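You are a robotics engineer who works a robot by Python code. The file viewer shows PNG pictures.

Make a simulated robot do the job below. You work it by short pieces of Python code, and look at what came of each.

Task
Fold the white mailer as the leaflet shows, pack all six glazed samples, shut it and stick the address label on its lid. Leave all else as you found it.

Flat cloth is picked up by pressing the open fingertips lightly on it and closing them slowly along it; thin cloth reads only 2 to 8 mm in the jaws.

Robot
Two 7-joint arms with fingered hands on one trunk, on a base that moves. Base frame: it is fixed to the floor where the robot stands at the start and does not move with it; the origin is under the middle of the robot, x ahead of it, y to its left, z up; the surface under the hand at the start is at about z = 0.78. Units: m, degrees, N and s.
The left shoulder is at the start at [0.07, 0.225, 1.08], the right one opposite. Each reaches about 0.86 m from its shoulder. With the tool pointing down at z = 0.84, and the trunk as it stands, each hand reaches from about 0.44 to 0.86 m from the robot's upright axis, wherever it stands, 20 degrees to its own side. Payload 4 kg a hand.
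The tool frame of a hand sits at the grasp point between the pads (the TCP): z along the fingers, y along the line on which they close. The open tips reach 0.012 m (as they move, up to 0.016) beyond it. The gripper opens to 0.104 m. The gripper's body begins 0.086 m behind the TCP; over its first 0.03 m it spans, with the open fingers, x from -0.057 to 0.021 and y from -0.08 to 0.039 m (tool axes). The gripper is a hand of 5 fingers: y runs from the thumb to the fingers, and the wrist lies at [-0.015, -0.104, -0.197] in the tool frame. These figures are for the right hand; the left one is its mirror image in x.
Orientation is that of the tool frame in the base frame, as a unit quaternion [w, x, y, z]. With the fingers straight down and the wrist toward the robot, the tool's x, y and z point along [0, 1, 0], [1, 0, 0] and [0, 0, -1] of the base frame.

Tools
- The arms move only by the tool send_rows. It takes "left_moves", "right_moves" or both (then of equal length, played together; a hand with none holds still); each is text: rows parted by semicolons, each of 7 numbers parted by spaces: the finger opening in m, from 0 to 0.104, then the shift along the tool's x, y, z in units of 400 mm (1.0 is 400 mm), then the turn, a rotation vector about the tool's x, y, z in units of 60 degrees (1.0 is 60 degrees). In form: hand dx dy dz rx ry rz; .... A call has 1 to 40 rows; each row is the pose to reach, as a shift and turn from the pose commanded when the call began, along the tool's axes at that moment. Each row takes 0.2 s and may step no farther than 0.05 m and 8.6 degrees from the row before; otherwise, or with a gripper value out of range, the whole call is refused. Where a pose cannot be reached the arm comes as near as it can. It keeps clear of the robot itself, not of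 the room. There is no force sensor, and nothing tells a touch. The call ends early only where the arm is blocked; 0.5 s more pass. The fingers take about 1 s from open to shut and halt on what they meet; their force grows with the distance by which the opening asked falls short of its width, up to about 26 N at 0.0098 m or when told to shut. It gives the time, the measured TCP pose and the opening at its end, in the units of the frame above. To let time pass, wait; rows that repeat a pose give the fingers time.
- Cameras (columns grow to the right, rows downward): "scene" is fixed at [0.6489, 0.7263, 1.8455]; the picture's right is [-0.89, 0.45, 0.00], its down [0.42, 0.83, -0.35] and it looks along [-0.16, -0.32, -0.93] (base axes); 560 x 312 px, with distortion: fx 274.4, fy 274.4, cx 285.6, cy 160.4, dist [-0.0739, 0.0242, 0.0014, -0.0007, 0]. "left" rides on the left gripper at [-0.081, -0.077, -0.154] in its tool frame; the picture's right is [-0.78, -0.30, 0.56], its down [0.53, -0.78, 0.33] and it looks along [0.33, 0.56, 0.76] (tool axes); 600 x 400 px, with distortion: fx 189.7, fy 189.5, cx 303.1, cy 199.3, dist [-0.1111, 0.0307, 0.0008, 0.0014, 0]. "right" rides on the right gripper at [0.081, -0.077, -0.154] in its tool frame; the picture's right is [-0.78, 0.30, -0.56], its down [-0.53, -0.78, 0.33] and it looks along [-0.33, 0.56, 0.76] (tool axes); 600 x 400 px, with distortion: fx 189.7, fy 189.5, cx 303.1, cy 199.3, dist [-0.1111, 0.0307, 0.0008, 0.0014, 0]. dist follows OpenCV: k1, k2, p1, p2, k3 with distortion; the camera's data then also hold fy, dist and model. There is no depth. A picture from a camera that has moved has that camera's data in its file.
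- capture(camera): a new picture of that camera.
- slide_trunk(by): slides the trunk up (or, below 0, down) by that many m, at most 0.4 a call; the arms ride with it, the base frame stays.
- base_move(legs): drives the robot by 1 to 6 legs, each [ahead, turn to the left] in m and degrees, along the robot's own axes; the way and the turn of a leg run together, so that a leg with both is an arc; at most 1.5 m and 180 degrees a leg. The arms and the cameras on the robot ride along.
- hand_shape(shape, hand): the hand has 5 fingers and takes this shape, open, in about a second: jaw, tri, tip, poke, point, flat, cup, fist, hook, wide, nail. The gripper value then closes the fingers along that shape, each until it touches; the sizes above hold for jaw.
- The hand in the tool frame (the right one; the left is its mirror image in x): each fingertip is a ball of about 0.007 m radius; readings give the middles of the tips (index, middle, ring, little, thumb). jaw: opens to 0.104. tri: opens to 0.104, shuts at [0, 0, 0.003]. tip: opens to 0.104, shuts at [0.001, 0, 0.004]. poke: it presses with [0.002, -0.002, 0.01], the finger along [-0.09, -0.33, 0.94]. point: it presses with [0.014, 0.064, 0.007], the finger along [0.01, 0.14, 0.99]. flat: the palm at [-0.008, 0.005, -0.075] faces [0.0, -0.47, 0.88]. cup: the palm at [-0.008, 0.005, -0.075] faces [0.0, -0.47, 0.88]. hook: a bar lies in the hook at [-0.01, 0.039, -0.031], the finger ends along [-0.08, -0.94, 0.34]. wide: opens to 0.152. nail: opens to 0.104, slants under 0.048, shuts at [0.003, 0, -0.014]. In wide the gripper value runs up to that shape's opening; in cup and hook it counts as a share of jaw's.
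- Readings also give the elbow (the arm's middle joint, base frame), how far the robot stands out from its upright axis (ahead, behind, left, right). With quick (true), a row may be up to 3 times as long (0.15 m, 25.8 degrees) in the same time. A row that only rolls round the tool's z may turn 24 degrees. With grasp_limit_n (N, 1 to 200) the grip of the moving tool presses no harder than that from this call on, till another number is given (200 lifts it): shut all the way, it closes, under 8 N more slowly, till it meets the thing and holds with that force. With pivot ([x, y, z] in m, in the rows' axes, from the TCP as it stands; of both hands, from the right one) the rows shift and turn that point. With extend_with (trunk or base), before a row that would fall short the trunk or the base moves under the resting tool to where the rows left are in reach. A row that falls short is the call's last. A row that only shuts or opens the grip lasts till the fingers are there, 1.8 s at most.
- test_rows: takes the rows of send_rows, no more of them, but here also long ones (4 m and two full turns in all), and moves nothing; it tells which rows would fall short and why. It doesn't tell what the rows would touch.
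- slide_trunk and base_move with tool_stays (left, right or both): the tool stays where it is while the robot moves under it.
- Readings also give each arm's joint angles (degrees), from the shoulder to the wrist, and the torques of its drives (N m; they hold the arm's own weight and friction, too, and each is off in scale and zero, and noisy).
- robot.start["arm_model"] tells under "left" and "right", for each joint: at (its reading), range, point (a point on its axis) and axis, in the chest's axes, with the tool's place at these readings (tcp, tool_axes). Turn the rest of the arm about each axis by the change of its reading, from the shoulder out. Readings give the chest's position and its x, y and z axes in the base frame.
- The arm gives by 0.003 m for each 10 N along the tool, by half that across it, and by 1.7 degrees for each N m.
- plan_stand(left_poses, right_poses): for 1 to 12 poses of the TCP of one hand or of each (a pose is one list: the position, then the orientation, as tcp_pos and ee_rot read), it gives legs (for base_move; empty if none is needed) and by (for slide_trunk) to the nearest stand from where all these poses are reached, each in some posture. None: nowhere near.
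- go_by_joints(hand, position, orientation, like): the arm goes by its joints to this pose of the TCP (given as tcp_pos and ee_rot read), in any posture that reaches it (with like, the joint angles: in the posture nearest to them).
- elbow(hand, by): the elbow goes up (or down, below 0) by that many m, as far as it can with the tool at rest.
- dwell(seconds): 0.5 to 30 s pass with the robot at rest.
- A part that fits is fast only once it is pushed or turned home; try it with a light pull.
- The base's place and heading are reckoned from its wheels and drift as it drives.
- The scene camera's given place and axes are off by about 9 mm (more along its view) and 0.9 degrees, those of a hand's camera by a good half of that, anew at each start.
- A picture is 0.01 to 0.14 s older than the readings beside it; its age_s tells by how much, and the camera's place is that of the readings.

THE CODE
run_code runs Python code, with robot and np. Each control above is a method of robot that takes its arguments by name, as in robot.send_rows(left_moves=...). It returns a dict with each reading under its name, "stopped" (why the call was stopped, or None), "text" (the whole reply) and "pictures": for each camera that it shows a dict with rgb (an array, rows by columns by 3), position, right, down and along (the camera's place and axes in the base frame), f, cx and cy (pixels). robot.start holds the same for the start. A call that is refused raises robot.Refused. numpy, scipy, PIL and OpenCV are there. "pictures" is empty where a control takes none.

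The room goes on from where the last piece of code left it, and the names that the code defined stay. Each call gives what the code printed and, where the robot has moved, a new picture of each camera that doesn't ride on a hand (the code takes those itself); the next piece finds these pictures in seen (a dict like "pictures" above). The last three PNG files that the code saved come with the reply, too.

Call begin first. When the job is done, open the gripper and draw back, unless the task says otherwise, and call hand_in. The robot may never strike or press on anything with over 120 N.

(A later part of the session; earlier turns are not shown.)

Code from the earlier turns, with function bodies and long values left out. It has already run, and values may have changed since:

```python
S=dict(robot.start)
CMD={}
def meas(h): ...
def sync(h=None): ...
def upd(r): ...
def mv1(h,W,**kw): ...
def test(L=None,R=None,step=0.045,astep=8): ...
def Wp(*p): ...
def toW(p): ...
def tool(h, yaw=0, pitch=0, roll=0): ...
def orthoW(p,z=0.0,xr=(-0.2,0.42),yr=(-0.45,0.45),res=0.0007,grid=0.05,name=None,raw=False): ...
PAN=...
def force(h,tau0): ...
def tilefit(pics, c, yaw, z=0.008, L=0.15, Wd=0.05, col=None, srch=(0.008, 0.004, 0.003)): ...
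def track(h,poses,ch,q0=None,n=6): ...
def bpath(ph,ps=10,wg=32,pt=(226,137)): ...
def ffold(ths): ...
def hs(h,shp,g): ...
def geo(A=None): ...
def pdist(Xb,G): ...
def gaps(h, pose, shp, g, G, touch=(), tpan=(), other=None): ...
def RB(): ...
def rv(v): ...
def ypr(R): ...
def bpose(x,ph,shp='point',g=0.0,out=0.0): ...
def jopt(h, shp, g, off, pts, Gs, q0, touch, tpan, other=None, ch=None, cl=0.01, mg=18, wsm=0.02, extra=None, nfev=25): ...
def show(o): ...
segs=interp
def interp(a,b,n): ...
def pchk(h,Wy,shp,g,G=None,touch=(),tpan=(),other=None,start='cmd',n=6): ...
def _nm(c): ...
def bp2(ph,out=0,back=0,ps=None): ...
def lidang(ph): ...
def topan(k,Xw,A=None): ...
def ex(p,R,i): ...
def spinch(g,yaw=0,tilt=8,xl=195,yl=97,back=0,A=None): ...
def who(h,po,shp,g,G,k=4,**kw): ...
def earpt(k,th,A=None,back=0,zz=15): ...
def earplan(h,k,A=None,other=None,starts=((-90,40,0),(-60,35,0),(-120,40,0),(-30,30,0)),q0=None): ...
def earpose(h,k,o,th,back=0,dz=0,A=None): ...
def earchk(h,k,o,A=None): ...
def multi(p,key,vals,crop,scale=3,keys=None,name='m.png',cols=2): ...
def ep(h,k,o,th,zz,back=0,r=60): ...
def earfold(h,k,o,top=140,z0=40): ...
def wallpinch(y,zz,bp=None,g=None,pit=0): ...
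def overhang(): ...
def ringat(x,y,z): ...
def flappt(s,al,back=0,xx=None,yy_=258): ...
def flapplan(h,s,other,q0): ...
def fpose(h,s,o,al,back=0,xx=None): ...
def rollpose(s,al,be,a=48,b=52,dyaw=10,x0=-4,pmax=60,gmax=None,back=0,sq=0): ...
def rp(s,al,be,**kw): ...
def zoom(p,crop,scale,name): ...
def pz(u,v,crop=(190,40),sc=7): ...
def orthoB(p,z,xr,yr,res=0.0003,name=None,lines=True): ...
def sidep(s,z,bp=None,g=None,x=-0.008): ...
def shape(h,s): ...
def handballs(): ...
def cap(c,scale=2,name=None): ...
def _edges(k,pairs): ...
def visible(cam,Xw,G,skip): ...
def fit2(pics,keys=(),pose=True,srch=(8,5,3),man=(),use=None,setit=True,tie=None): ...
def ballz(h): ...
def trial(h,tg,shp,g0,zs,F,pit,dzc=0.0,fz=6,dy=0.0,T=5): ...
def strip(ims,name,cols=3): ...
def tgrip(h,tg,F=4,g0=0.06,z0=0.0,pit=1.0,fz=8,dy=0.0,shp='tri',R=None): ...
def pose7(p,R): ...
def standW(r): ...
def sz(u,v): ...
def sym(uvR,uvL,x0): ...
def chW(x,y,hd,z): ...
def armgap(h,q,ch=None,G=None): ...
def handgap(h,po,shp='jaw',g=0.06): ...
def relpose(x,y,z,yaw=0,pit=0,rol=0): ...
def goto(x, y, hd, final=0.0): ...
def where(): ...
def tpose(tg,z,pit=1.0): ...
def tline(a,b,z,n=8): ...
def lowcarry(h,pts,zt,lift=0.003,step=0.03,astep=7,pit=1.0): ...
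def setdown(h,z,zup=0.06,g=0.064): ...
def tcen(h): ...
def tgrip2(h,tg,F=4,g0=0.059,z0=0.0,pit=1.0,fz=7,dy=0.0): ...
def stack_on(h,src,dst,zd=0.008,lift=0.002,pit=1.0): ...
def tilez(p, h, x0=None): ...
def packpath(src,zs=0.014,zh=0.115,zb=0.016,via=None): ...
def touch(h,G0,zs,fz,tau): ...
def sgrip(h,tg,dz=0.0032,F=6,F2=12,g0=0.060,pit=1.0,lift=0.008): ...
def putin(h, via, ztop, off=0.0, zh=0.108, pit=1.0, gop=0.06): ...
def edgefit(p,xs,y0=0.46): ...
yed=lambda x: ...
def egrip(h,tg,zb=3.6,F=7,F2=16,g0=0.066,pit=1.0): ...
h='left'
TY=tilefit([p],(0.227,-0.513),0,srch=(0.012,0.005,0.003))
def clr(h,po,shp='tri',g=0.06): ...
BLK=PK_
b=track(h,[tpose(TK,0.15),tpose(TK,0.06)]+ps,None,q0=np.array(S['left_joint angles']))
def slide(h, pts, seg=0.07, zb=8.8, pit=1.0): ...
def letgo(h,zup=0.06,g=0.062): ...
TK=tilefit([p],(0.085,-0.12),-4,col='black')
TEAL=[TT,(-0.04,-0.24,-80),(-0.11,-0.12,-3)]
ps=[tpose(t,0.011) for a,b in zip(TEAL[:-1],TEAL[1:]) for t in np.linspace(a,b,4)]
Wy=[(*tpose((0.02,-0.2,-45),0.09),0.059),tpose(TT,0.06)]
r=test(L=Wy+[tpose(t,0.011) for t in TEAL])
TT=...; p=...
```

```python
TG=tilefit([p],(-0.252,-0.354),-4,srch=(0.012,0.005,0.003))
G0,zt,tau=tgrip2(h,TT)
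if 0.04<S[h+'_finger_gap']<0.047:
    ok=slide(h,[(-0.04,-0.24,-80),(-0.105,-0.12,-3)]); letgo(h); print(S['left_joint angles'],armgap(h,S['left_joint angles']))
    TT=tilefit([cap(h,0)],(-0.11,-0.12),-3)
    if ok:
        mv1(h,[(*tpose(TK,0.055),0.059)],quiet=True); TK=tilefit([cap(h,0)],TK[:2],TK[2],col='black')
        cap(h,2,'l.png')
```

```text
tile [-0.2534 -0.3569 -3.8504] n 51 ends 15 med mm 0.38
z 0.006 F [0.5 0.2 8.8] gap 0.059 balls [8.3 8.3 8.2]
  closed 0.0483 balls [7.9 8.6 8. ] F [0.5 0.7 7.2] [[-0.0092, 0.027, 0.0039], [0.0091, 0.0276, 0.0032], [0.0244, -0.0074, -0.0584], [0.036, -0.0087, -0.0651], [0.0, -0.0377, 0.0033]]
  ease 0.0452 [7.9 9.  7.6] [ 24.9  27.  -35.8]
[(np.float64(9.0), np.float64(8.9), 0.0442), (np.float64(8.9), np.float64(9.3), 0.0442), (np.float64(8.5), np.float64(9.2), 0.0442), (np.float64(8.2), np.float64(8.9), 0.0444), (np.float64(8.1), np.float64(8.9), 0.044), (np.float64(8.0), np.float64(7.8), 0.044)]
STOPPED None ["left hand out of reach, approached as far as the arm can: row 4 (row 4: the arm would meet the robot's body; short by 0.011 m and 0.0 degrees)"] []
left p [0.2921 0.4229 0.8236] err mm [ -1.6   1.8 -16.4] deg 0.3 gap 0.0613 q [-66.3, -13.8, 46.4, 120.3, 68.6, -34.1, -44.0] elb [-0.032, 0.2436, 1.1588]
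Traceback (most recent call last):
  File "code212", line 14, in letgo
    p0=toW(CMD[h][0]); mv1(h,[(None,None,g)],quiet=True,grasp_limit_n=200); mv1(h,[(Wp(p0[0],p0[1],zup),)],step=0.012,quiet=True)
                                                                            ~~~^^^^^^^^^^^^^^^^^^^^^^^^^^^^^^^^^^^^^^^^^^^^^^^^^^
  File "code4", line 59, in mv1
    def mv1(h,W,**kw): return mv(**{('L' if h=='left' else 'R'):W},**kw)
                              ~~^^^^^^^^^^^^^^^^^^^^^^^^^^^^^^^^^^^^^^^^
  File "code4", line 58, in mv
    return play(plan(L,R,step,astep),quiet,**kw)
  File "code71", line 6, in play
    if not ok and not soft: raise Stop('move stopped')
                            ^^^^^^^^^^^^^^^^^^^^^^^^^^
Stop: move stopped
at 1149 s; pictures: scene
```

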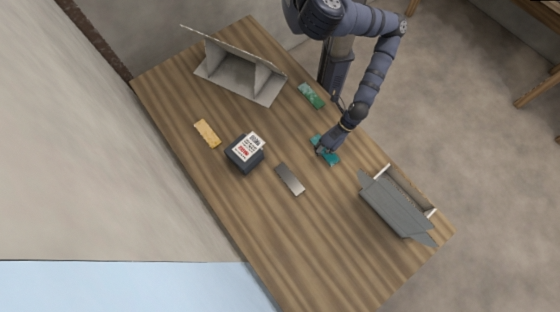

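```python
sync(h)
Wy=[(*tpose((0.0,-0.12,-3),0.045),0.059),tpose(TK,0.055)]
r=test(L=Wy)
if 'every row' in r['text']:
    mv1(h,Wy); p=cap(h,2,'l.png'); TK=tilefit([p],TK[:2],TK[2],col='black'); print(armgap(h,S['left_joint angles']))
```

```text
6 rows: every row is in reach
left fingertips at the last pose, as now bent (base frame): [[0.524, 0.465, 0.831], [0.521, 0.483, 0.831], [0.473, 0.49, 0.89], [0.47, 0.502, 0.896], [0.447, 0.461, 0.83]]
left p [0.4842 0.4668 0.836 ] err mm [-0.1 -1.4  1. ] deg 0.3 gap 0.0583 q [-45.8, 13.2, 45.3, 114.6, 42.7, -48.2, -7.1] elb [0.0835, 0.3696, 1.069]
tile [ 0.0902 -0.1192 -2.7645] n 21 ends 8 med mm 0.16
{'leaf': 243, 'box': 114, 'low': 202, 'elb': [-0.32, -0.12, 0.29]}
at 1151 s; pictures: scene, l.png
```

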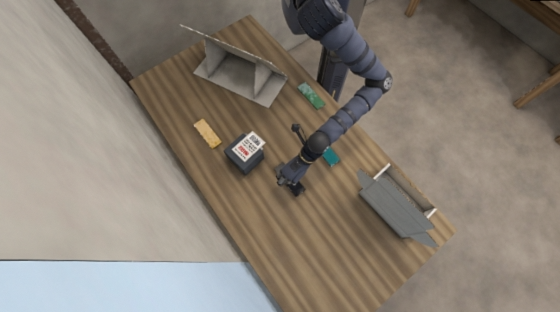

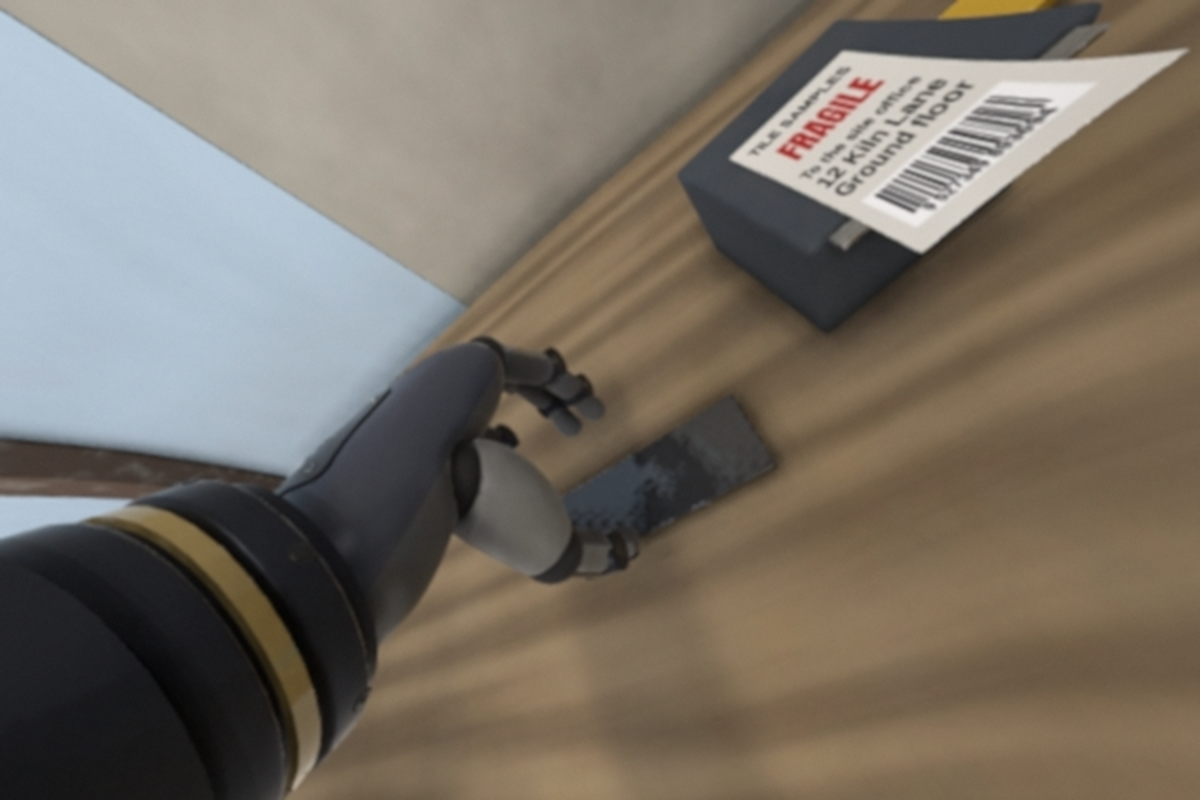

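```python
G0,zt,tau=tgrip2(h,TK)
if 0.04<S[h+'_finger_gap']<0.047:
    ok=slide(h,[(-0.012,-0.12,-3)]); letgo(h,0.045)
    Wy=[(*tpose((0.12,-0.13,-3),0.06),0.059),tpose((0.2,-0.17,-3),0.125),tpose((0.225,-0.48,-2),0.125),tpose(TY,0.055)]
    print([clr(h,po) for seg in segs([w[:2] for w in Wy],3,CMD[h][:2]) for po in seg])
    r=test(L=Wy)
    if 'every row' in r['text']:
        mv1(h,Wy); p=cap(h,2,'l.png'); TY=tilefit([p],TY[:2],TY[2]); print(armgap(h,S['left_joint angles']))
```

```text
z 0.0075 F [-1.2 -0.6 10.5] gap 0.0598 balls [9.8 9.4 9.4]
  closed 0.0457 balls [8.7 9.1 9.2] F [-2.1 -0.3  8.7] [[-0.0081, 0.0259, 0.0042], [0.0087, 0.0258, 0.0039], [0.0251, -0.0057, -0.061], [0.0354, -0.0073, -0.067], [0.0, -0.0357, 0.0034]]
[(np.float64(10.5), np.float64(8.1), 0.045), (np.float64(11.0), np.float64(8.6), 0.0449)]
[(308, 117, 237), (263, 110, 244), (219, 103, 258), (192, 89, 258), (165, 78, 263), (137, 77, 273), (124, 43, 222), (111, 43, 195), (97, 96, 168), (98, 91, 162), (98, 91, 155), (99, 98, 152)]
15 rows: every row is in reach
left fingertips at the last pose, as now bent (base frame): [[0.741, 0.116, 0.829], [0.738, 0.132, 0.829], [0.689, 0.139, 0.889], [0.686, 0.149, 0.895], [0.664, 0.108, 0.829]]
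left p [0.7052 0.1173 0.8317] err mm [ 3.9  0.2 -3.3] deg 0.3 gap 0.0597 q [5.8, 13.3, -13.9, 99.4, -12.4, -74.3, 45.5] elb [0.3347, 0.2746, 0.9857]
tile [ 0.222  -0.5096 -1.0988] n 44 ends 8 med mm 0.37
{'leaf': 88, 'box': 273, 'low': 153, 'elb': [-0.1, -0.27, 0.2]}
at 1166 s; pictures: scene, l.png
```

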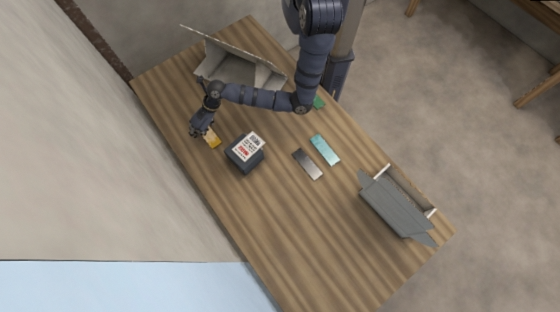

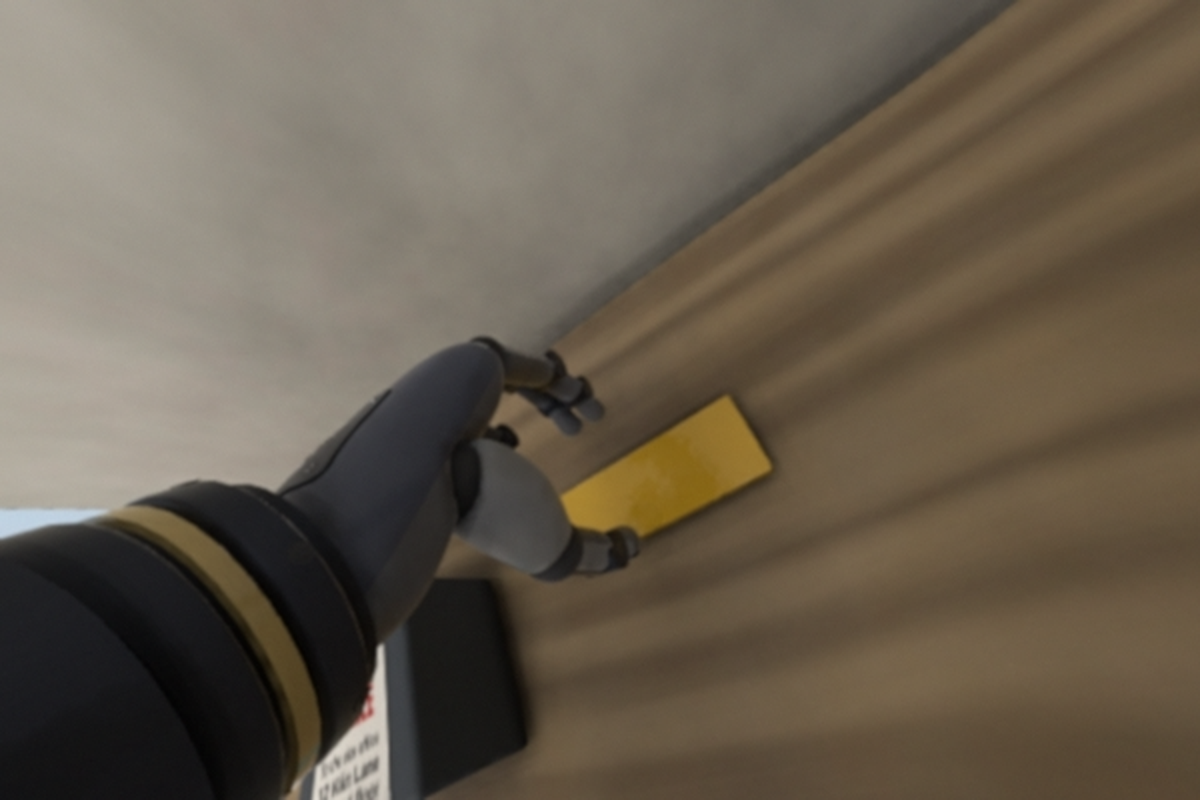

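```python
r=upd(robot.elbow(hand=h,by=0.06)); print(armgap(h,S['left_joint angles']))
G0,zt,tau=tgrip2(h,TY); print(armgap(h,S['left_joint angles']))
if 0.04<S[h+'_finger_gap']<0.047:
    ok=slide(h,[(0.305,-0.50,-3),(0.308,-0.3,-3),(0.305,-0.14,-3),(0.082,-0.12,-3)])
    letgo(h,0.055); p=cap(h,2,'l.png'); print(S['left_joint angles']); TY=tilefit([p],(0.077,-0.12),-3); TK=tilefit([p],(-0.017,-0.12),-3,col='black')
```

```text
{'leaf': 137, 'box': 224, 'low': 197, 'elb': [-0.01, -0.21, 0.26]}
z 0.012 F [-1.2  0.6  7.1] gap 0.0591 balls [9.3 9.5 9.2]
  closed 0.044 balls [7.8 9.3 8.3] F [-2.9  1.3  7.2] [[-0.009, 0.0243, 0.0053], [0.009, 0.0262, 0.0038], [0.0249, -0.006, -0.0621], [0.0367, -0.0069, -0.0676], [0.0011, -0.035, 0.0038]]
{'leaf': 134, 'box': 228, 'low': 158, 'elb': [-0.02, -0.22, 0.25]}
[(np.float64(15.0), np.float64(8.0), 0.0436), (np.float64(15.6), np.float64(9.4), 0.0435), (np.float64(15.2), np.float64(11.9), 0.043), (np.float64(13.2), np.float64(15.7), 0.0414), (np.float64(11.2), np.float64(13.2), 0.0416), (np.float64(9.2), np.float64(13.5), 0.0419), (np.float64(7.2), np.float64(12.5), 0.0406), (np.float64(5.2), np.float64(12.8), 0.0406), (np.float64(3.2), np.float64(13.6), 0.0415), (np.float64(1.2), np.float64(13.4), 0.0421), (np.float64(-0.8), np.float64(13.0), 0.0422), (np.float64(-2.8), np.float64(13.2), 0.0444)]
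[-66.3, 34.4, 32.4, 115.4, 26.9, -28.9, 33.9]
tile [  0.0632  -0.1196 -13.7892] n 4 ends 3 med mm 0.11
tile [-0.0091 -0.1199 -3.0351] n 47 ends 11 med mm 0.23
at 1190 s; pictures: scene, l.png
```

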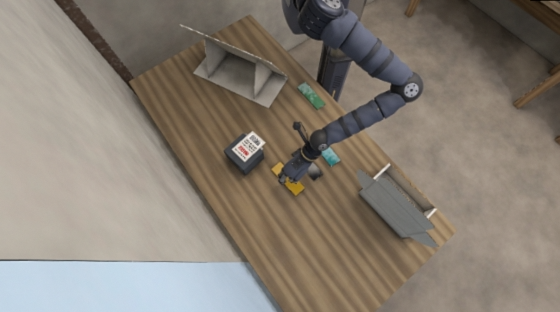

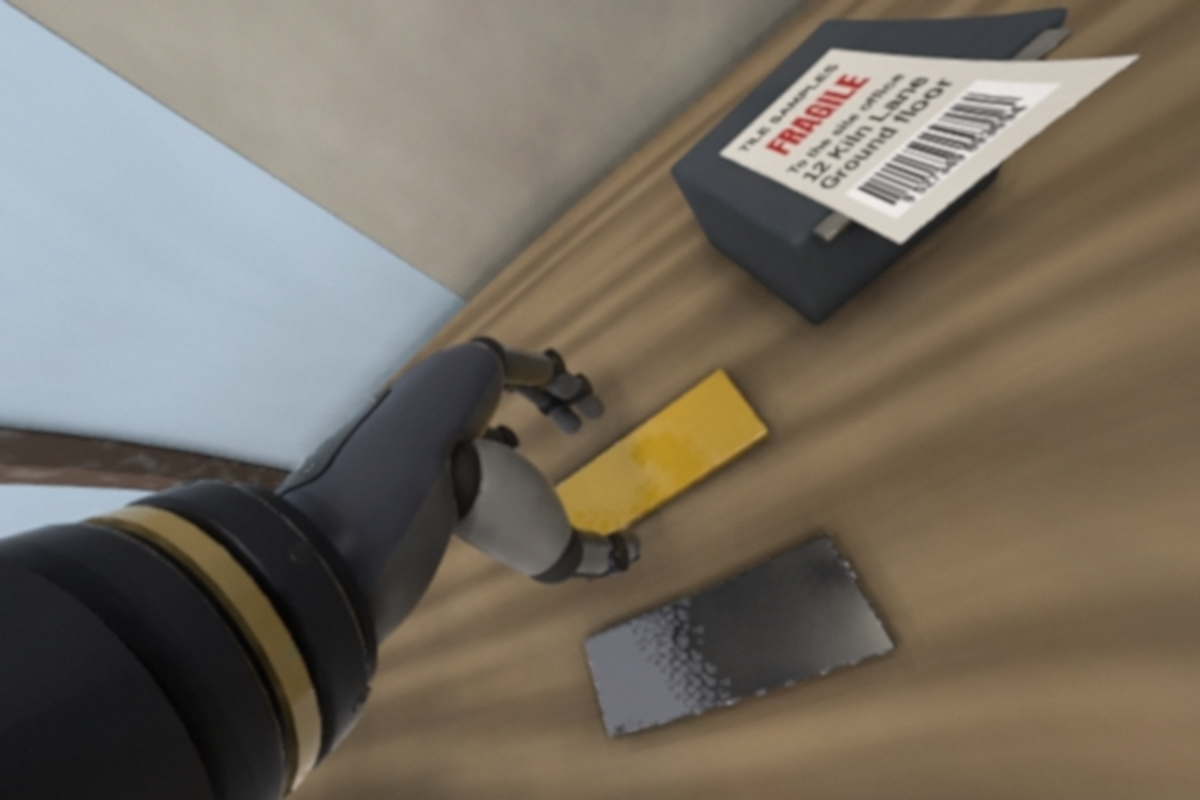

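```python
def slide(h,pts,seg=0.07,zb=8.6,pit=1.0):
    p0=toW(CMD[h][0]); cur=np.array([p0[0],p0[1],ypr(CMD[h][1])[0]]); log=[]
    z=p0[2]+0.002
    for t in pts:
        t=np.array(t,float); n=int(max(1,np.ceil(max(np.linalg.norm(t[:2]-cur[:2])/seg,abs(t[2]-cur[2])/25))))
        for k in range(1,n+1):
            mv1(h,[tpose(cur+(t-cur)*k/n,z,pit)],step=0.018,astep=6,quiet=True); bb=ballz(h)[[0,1,4]]; g=S[h+'_finger_gap']; log.append((round(float(z)*1000,1),bb.tolist(),g))
            if g<0.04 or np.ptp(bb)>3.5: print('grip lost at',cur+(t-cur)*k/n,log); return False
            z+=np.clip(0.8*(zb-bb.mean())/1000,-0.003,0.002); z=max(z,0.005)
        cur=t
    print(log); return True
orthoW(p,0.008,(-0.06,0.16),(-0.24,0.0),res=0.0003,grid=0.02,name='o.png')
TY=tilefit([p],(0.096,-0.12),3,srch=(0.01,0.005,0.003))
```

```text
tile [ 0.0931 -0.1261  0.1877] n 34 ends 7 med mm 0.22
at 1190 s; pictures: o.png
```

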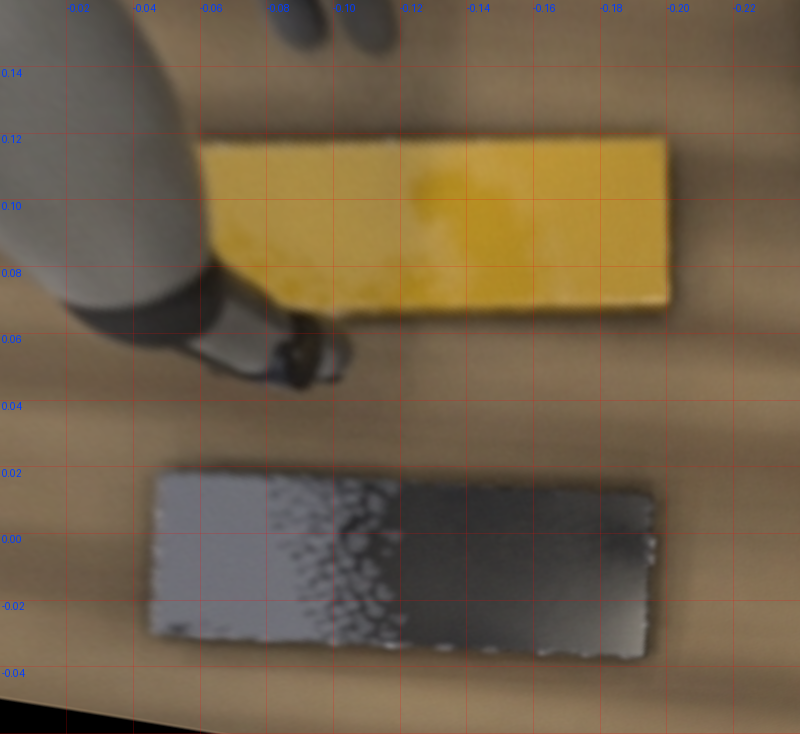

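```python
TK=np.array([-0.0095,-0.1199,-2.6])
mv1(h,[(*tpose(TY,0.04),0.059)],quiet=True)
ok=stack_on(h,TY,TK,lift=0.003)
p=cap(h,2,'l.png')
if ok: TY=tilefit([p],TK[:2],TK[2],z=0.016)
```

```text
z 0.009 F [-0.1  1.3  7.2] gap 0.0605 balls [8.  8.  8.4]
  closed 0.0457 balls [7.8 9.2 8.6] F [-3.2  0.   8.5] [[-0.0086, 0.025, 0.0043], [0.0092, 0.0263, 0.003], [0.0252, -0.0057, -0.0616], [0.037, -0.0072, -0.0669], [0.0005, -0.0373, 0.0029]]
on stack gap 0.0198 [16.  17.4 17.6] dy -0.005825 -0.005375000000000001
at 1202 s; pictures: scene, l.png
```

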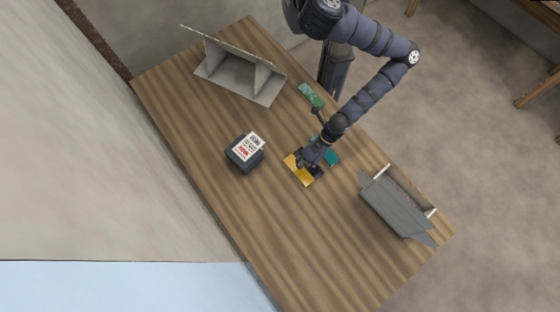

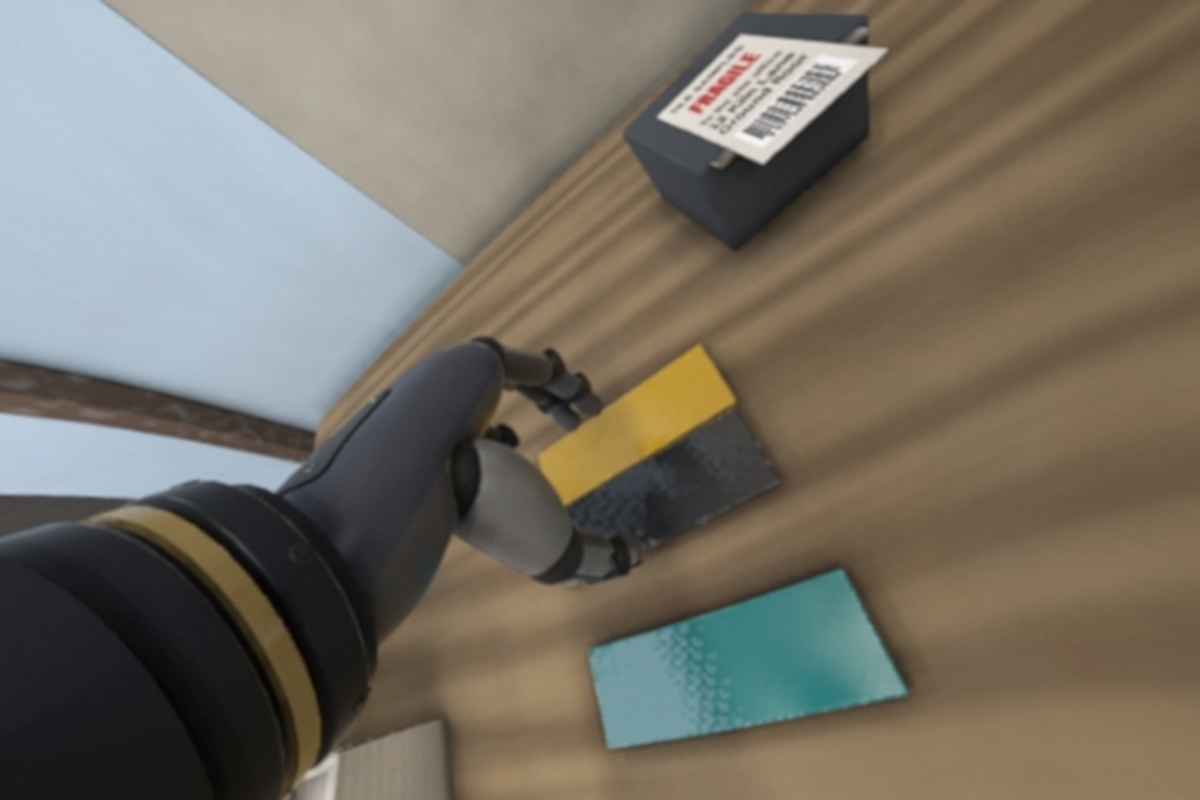

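```python
orthoW(p,0.008,(-0.16,0.12),(-0.24,0.0),res=0.0003,grid=0.02,name='o.png')
mv1(h,[tpose((0.05,-0.03,-3),0.05)],quiet=True); p2=cap(h,0); zoom(p2,(260,80,520,320),4,'z.png')
orthoW(p2,0.008,(-0.16,0.12),(-0.24,0.0),res=0.0003,grid=0.02,name='o2.png');
```

```text
at 1203 s; pictures: scene, o.png, z.png, o2.png
```

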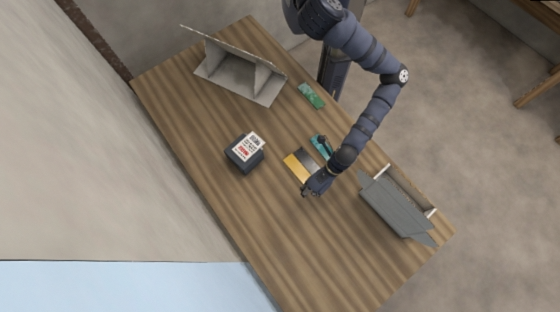

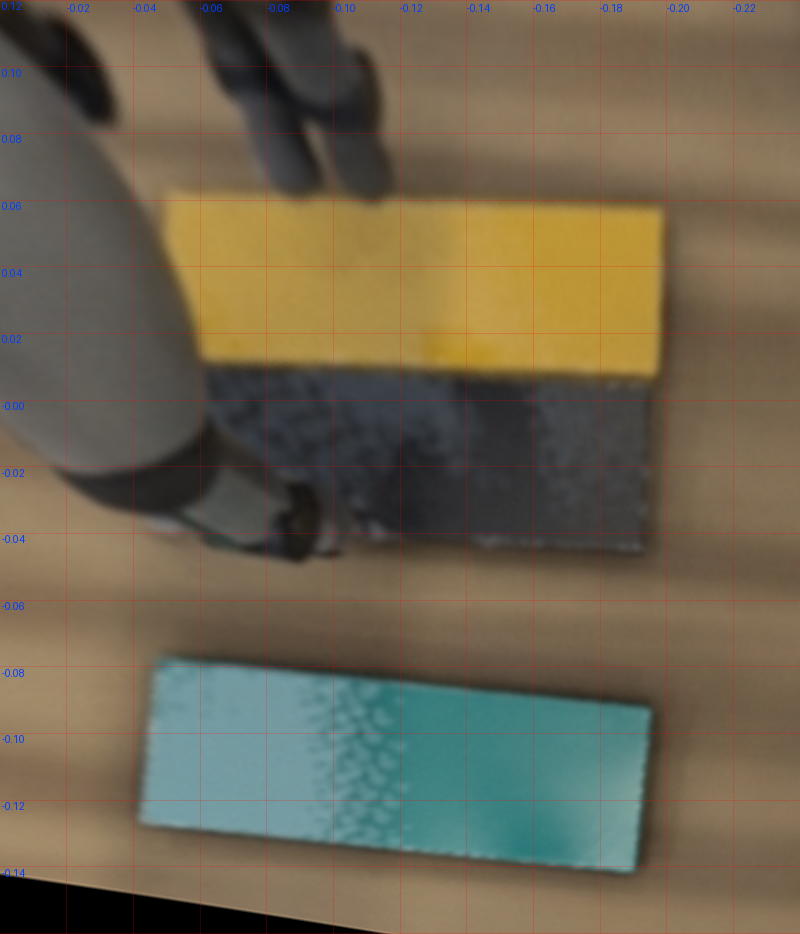

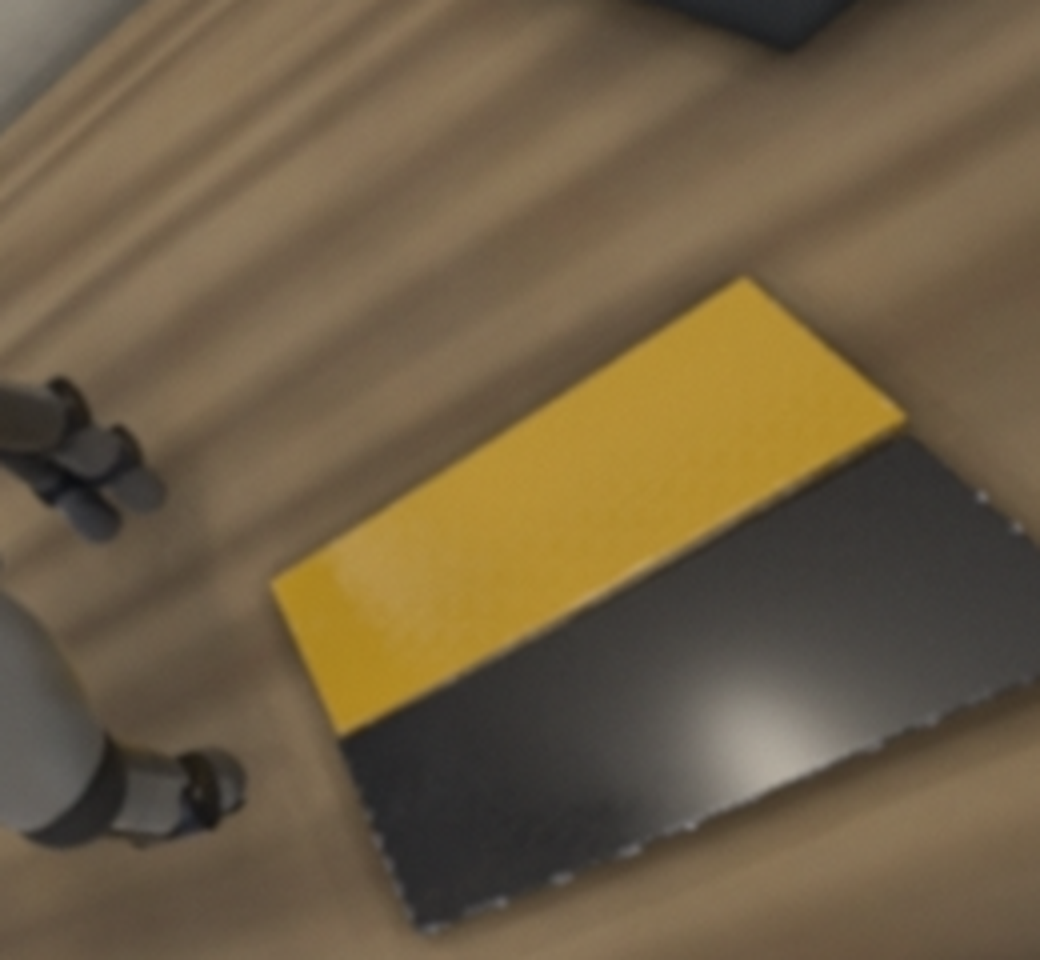

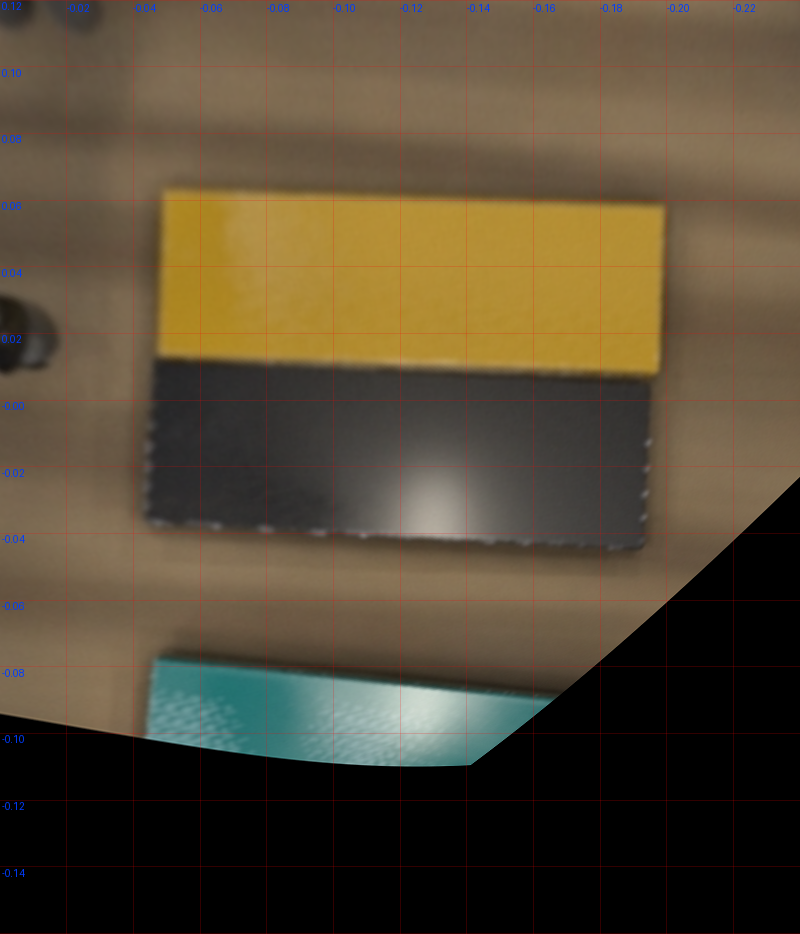

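```python
TY=np.array([0.0355,-0.1235,-1.8]); TK=np.array([-0.0155,-0.120,-2.6])
mv1(h,[(*tpose(TY,0.045),0.008)],quiet=True); mv1(h,[tpose(TY,0.027)],step=0.006,quiet=True); tau=np.array(S[h+'_joint torques'])
z,b,f=touch(h,lambda z:Wp(TY[0],TY[1],z),(0.022,0.0205,0.019,0.0175,0.016,0.0145,0.013),5,tau); print(z,b,f.round(1))
mv1(h,[tpose((TY[0]+0.036,TY[1],TY[2]),z)],step=0.006,quiet=True); print(force(h,tau).round(1))
mv1(h,[tpose((TY[0]+0.036,TY[1],TY[2]),0.035),(*tpose((TY[0]+0.034,TY[1],TY[2]),0.055),0.059)],step=0.01,quiet=True)
p=cap(h,2,'l.png'); TY=tilefit([p],(0.07,-0.1235),-2,srch=(0.012,0.005,0.003)); TK=tilefit([p],TK[:2],TK[2],col='black')
```

```text
0.019 [16.4 16.6 17.4] [-1.   0.9  5.1]
[-2.2 -0.7  4.5]
tile [ 0.0368 -0.1232 -3.2223] n 22 ends 8 med mm 0.17
tile [-0.0158 -0.1191 -2.8779] n 40 ends 16 med mm 0.22
at 1210 s; pictures: scene, l.png
```

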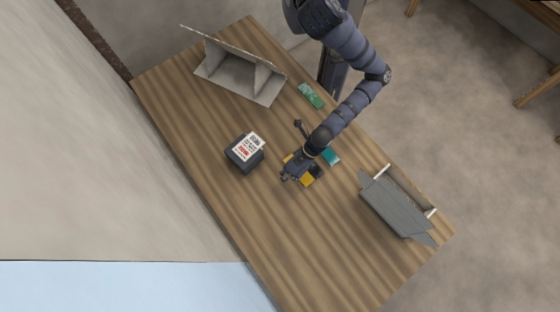

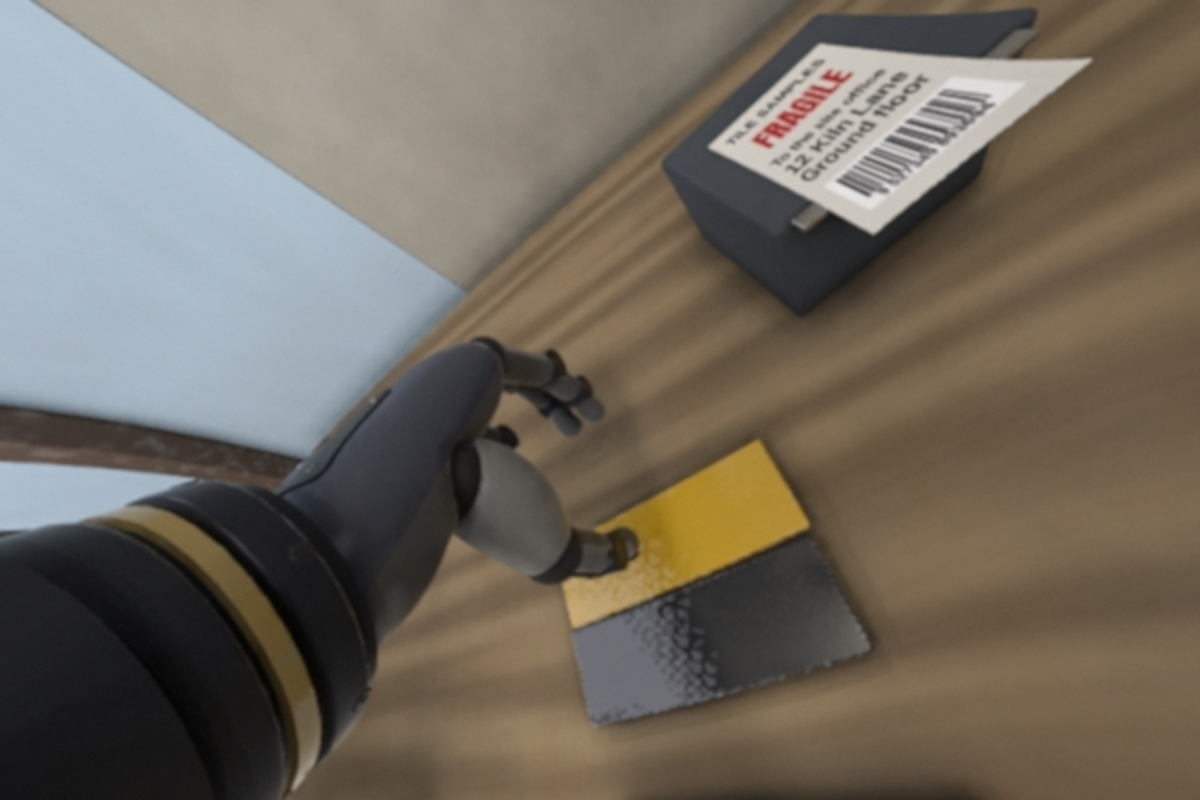

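```python
TY=np.array([0.0362,-0.1233,-2.4])
ax=np.array([np.sin(np.radians(TY[2])),-np.cos(np.radians(TY[2]))])  # along the tile, to the right
def pusher(s,z): c=TY[:2]+ax*(s-0.075-0.007-0.0225); return tpose((c[0]+0.001,c[1],TY[2]-90),z)
Wy=[(*tpose((0.04,-0.05,-45),0.055),0.03),pusher(-0.012,0.035),pusher(-0.012,0.019)]
pchk(h,[w[:2] for w in Wy],'jaw',0.03); r=test(L=Wy+[pusher(0.1,0.012)])
if 'every row' in r['text']:
    mv1(h,Wy); tau=np.array(S[h+'_joint torques']); print(armgap(h,S['left_joint angles']),S['left_fingertips'])
    z,b,f=touch(h,lambda z:pusher(-0.012,z)[0],(0.014,0.0125,0.011,0.0095,0.008,0.0065),2.5,tau); print(z,b,f.round(1))
    for s in (0.02,0.06,0.098):
        mv1(h,[pusher(s,z+0.0005)],step=0.008,quiet=True); print(s,ballz(h)[[0,1,4]],force(h,tau).round(1))
    mv1(h,[pusher(0.09,z+0.002),pusher(0.085,0.05)],step=0.01,quiet=True)
    p=cap(h,2,'l.png'); TY=tilefit([p],(0.032,-0.221),-2.4,srch=(0.012,0.005,0.003)); TK=tilefit([p],TK[:2],TK[2],col='black')
```

```text
gaps ['wrist 36', 'cam 0', 'itip 8']
16 rows: every row is in reach
left fingertips at the last pose, as now bent (base frame): [[0.432, 0.417, 0.788], [0.449, 0.42, 0.788], [0.456, 0.467, 0.846], [0.467, 0.47, 0.853], [0.426, 0.492, 0.788]]
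left p [0.4117 0.5646 0.7976] err mm [ 0.7 -0.4 -1.4] deg 0.2 gap 0.0303 q [-42.7, 42.8, 42.9, 63.2, 96.9, -87.1, -124.1] elb [0.1942, 0.4882, 1.1243]
{'leaf': 250, 'box': 30, 'low': 165, 'elb': [-0.19, -0.03, 0.34]} [[-0.0093, 0.0208, 0.0039], [0.009, 0.0218, 0.0035], [0.0245, -0.0068, -0.0551], [0.0355, -0.0079, -0.0616], [-0.0004, -0.0223, 0.0026]]
0.011 [7.9 8.3 8.8] [-0.8  0.3  4.1]
0.02 [7.9 7.9 8.3] [0.1 2.7 5.4]
0.06 [8.1 8.1 8.3] [-0.3  4.5  7.2]
0.098 [9.5 9.6 9.3] [-1.2  6.8 12.6]
tile [ 0.0253 -0.2213 -3.38  ] n 36 ends 13 med mm 0.47
tile [-0.0167 -0.1196 -2.3387] n 53 ends 14 med mm 0.79
at 1221 s; pictures: scene, l.png
```

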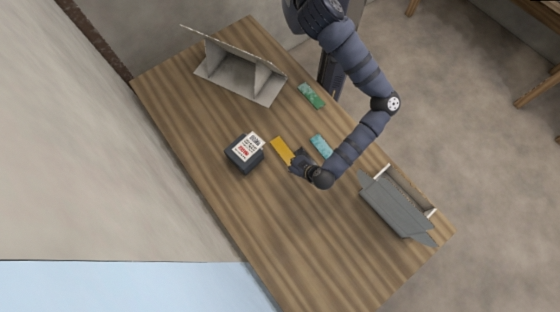

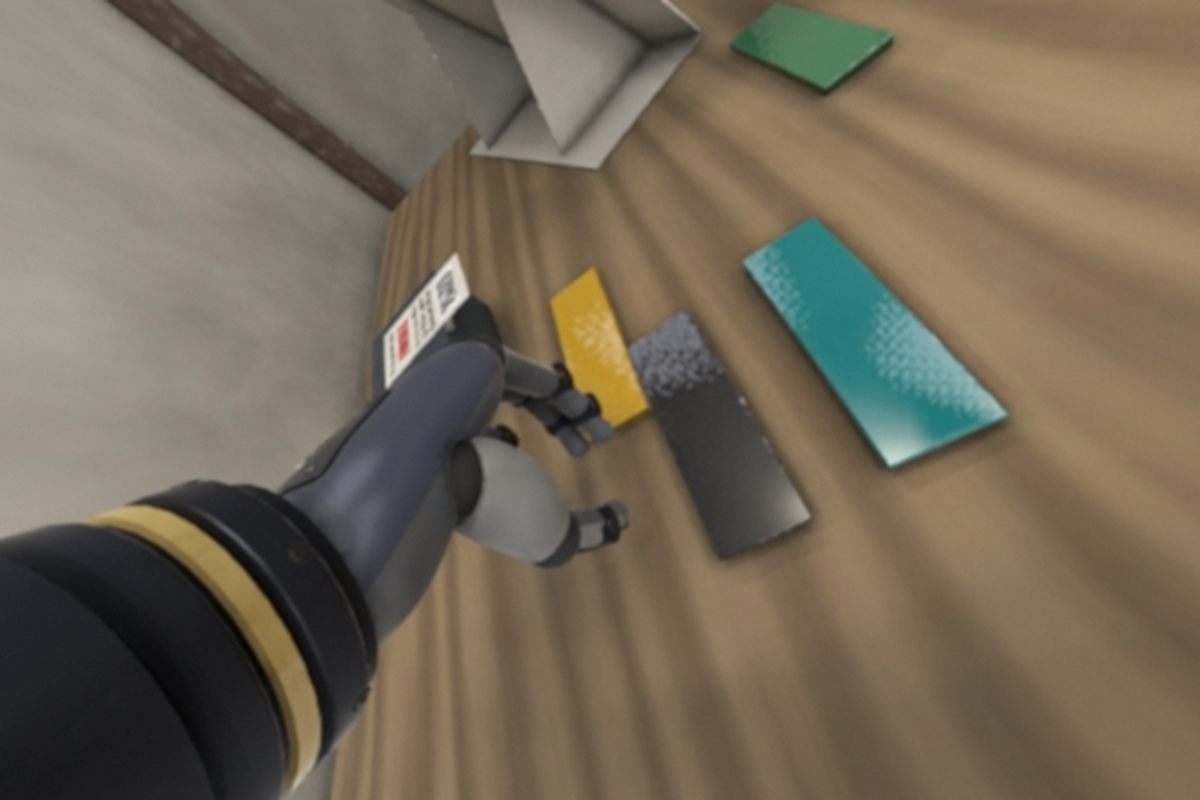

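```python
def mingap(h,Wy,shp='jaw',g=0.06,n=6):
    G=geo(); return min(gaps(h,po,shp,g,G,(),[k for k in ()],None)[[not nm.endswith('tip') and nm[1:]!='2' for nm in hs(h,shp,g)[0]]].min() for seg in segs([w[:2] for w in Wy],n,CMD[h][:2]) for po in seg)
def stack_on(h,src,dst,zd=0.008,lift=0.006,pit=1.0,dy0=0.0):
    G0,zt,tau=tgrip2(h,src,dy=dy0)
    if not 0.04<S[h+'_finger_gap']<0.0468: print('no grip'); return False
    dy=tcen(h); p0=toW(CMD[h][0]); Rd=tool(None,dst[2],pit); z=zt+zd+lift
    zs=np.linspace(p0[2],z,5)[1:]; D=lambda z:Wp(dst[0],dst[1],z)-Rd@[0,dy,0]
    mv1(h,[(Wp(p0[0],p0[1],zz),) for zz in list(zs)+[z+1e-4]]+[(D(z),Rd),(D(z-1e-4),Rd),(D(zt+zd-0.001),Rd)],step=0.025,quiet=True)
    g=S[h+'_finger_gap']; print('on stack gap',g,ballz(h)[[0,1,4]],'dy',dy,tcen(h))
    mv1(h,[(None,None,0.066)],quiet=True,grasp_limit_n=200); mv1(h,[(Wp(dst[0],dst[1],0.048),)],step=0.015,quiet=True)
    return g>0.035
Wy=[(*tpose((0.028,-0.221,-3),0.05),0.059)]; print(mingap(h,Wy),clr(h,Wy[0][:2]),clr(h,tpose((0.028,-0.221,-3),0.01)))
mv1(h,Wy,quiet=True); p=cap(h,0); TY=tilefit([p],TY[:2],TY[2]); TK=tilefit([p],TK[:2],TK[2],col='black')
orthoW(p,0.008,(-0.16,0.12),(-0.32,-0.02),res=0.0004,grid=0.02,name='o.png');
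```

```text
0.06188872533994491 (307, 20, 145) (307, 19, 158)
tile [ 0.026  -0.2224 -4.1881] n 36 ends 8 med mm 0.33
tile [-0.0162 -0.1201 -2.825 ] n 44 ends 8 med mm 0.39
at 1224 s; pictures: scene, o.png
```

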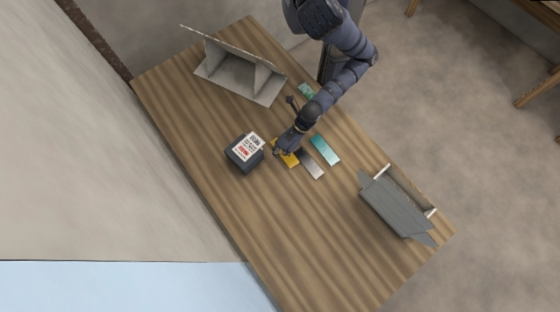

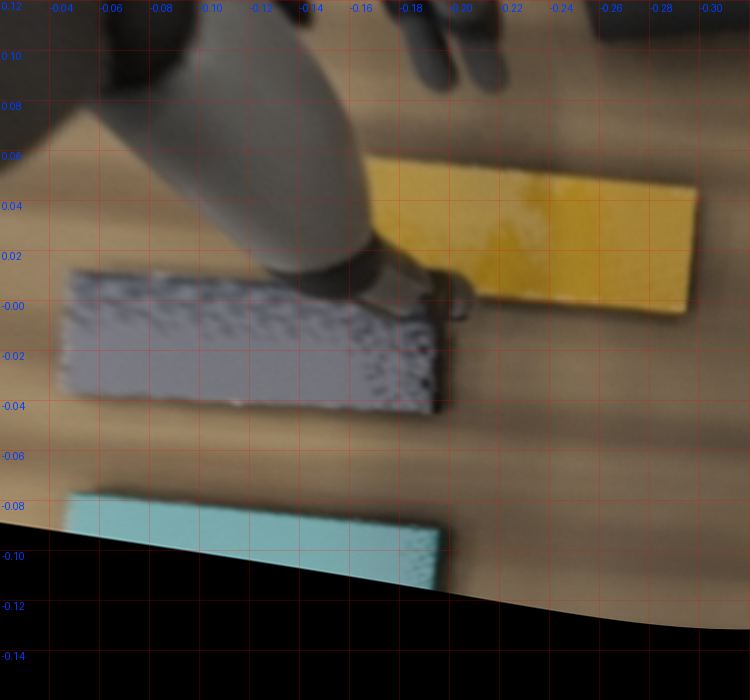

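```python
G0,zt,tau=tgrip2(h,TY,dy=0.002)
if 0.04<S[h+'_finger_gap']<0.047:
    ok=slide(h,[(0.042,-0.19,-4),(0.072,-0.125,-3)],seg=0.05); letgo(h,0.05,0.059)
    p=cap(h,0); TY=tilefit([p],(0.068,-0.125),-3); TK=tilefit([p],TK[:2],TK[2],col='black')
    ok=stack_on(h,TY,TK)
    p=cap(h,2,'l.png')
    if ok: TY=tilefit([p],TK[:2],TK[2],z=0.016)
```

```text
z 0.0105 F [-0.8  1.   9.9] gap 0.0602 balls [7.6 7.5 8.6]
  closed 0.0472 balls [8.  8.4 7.8] F [-3.3 -0.5 11. ] [[-0.0094, 0.0261, 0.0036], [0.0088, 0.0255, 0.0032], [0.0245, -0.0073, -0.06], [0.0359, -0.0079, -0.0655], [-0.0002, -0.0392, 0.0033]]
  ease 0.0448 [8.1 7.6 8.9] [ 24.6  26.  -37.4]
[(12.5, [7.6, 7.2, 8.0], 0.0448), (13.3, [8.9, 9.2, 8.7], 0.0449), (13.0, [9.4, 9.7, 9.3], 0.0444)]
tile [ 0.0684 -0.1275 -7.9951] n 32 ends 8 med mm 0.53
tile [-0.0162 -0.1201 -2.825 ] n 0 ends 0 med mm 0.00
z 0.009 F [-0.4 -1.4 10.1] gap 0.059 balls [9.6 8.5 8.7]
  closed 0.0442 balls [8.2 8.9 9.1] F [-1.3 -0.6  9.7] [[-0.0093, 0.0258, 0.0041], [0.0074, 0.0244, 0.0035], [0.0253, -0.0059, -0.0602], [0.0375, -0.0074, -0.0672], [-0.0011, -0.0361, 0.0024]]
on stack gap 0.0442 [15.8 15.6 14.9] dy -0.0055 -0.005475000000000001
tile [-0.0169 -0.1184 -2.5612] n 33 ends 8 med mm 0.31
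at 1246 s; pictures: scene, l.png
```

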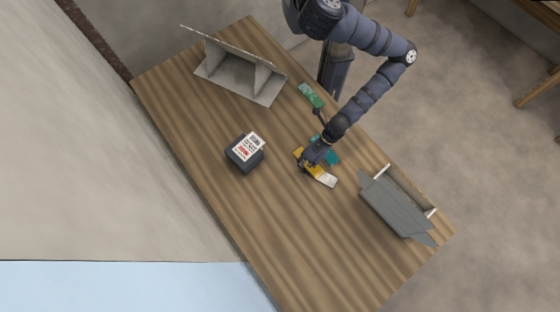

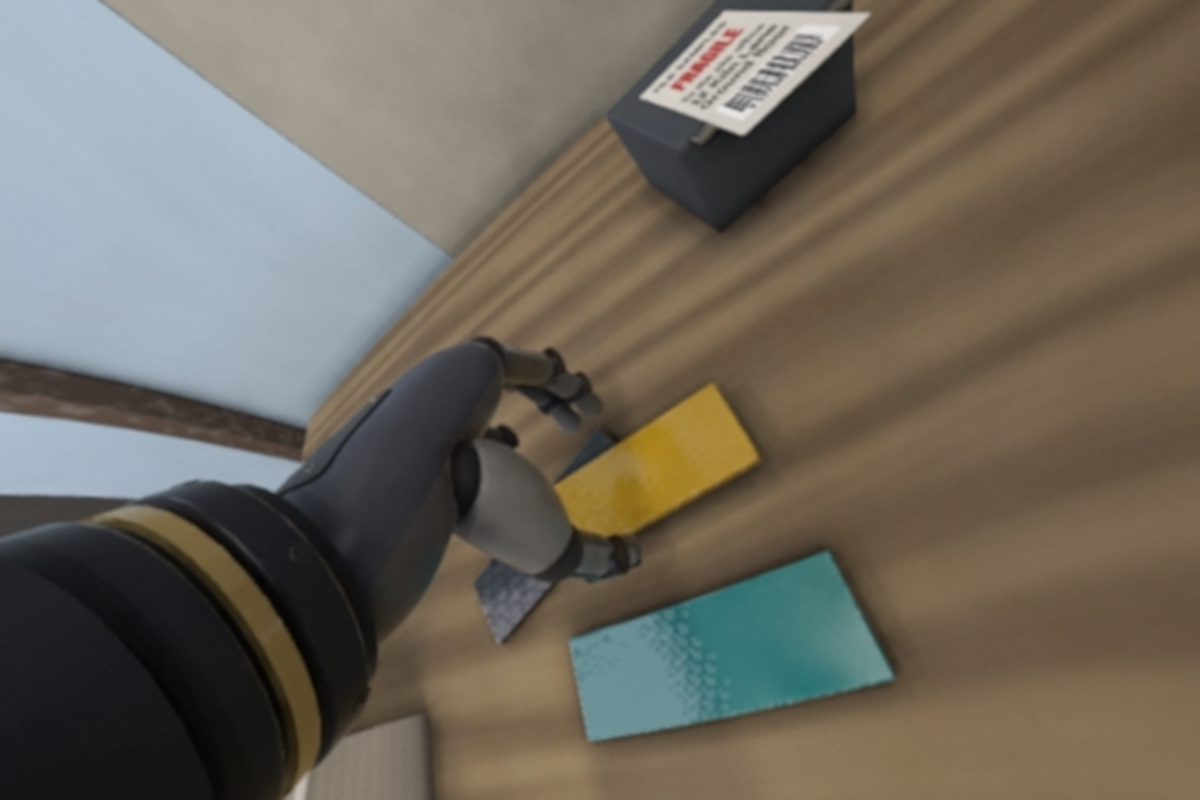

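```python
orthoW(p,0.008,(-0.16,0.12),(-0.24,0.08),res=0.0004,grid=0.02,name='o.png')
Wy=[tpose((0.04,-0.03,-3),0.06)]; print(mingap(h,Wy))
if mingap(h,Wy)>0.02:
    mv1(h,Wy,quiet=True); p2=cap(h,2,'l.png'); orthoW(p2,0.008,(-0.16,0.12),(-0.24,0.08),res=0.0004,grid=0.02,name='o2.png')
```

```text
0.04209121136896725
at 1247 s; pictures: scene, o.png, l.png, o2.png
```

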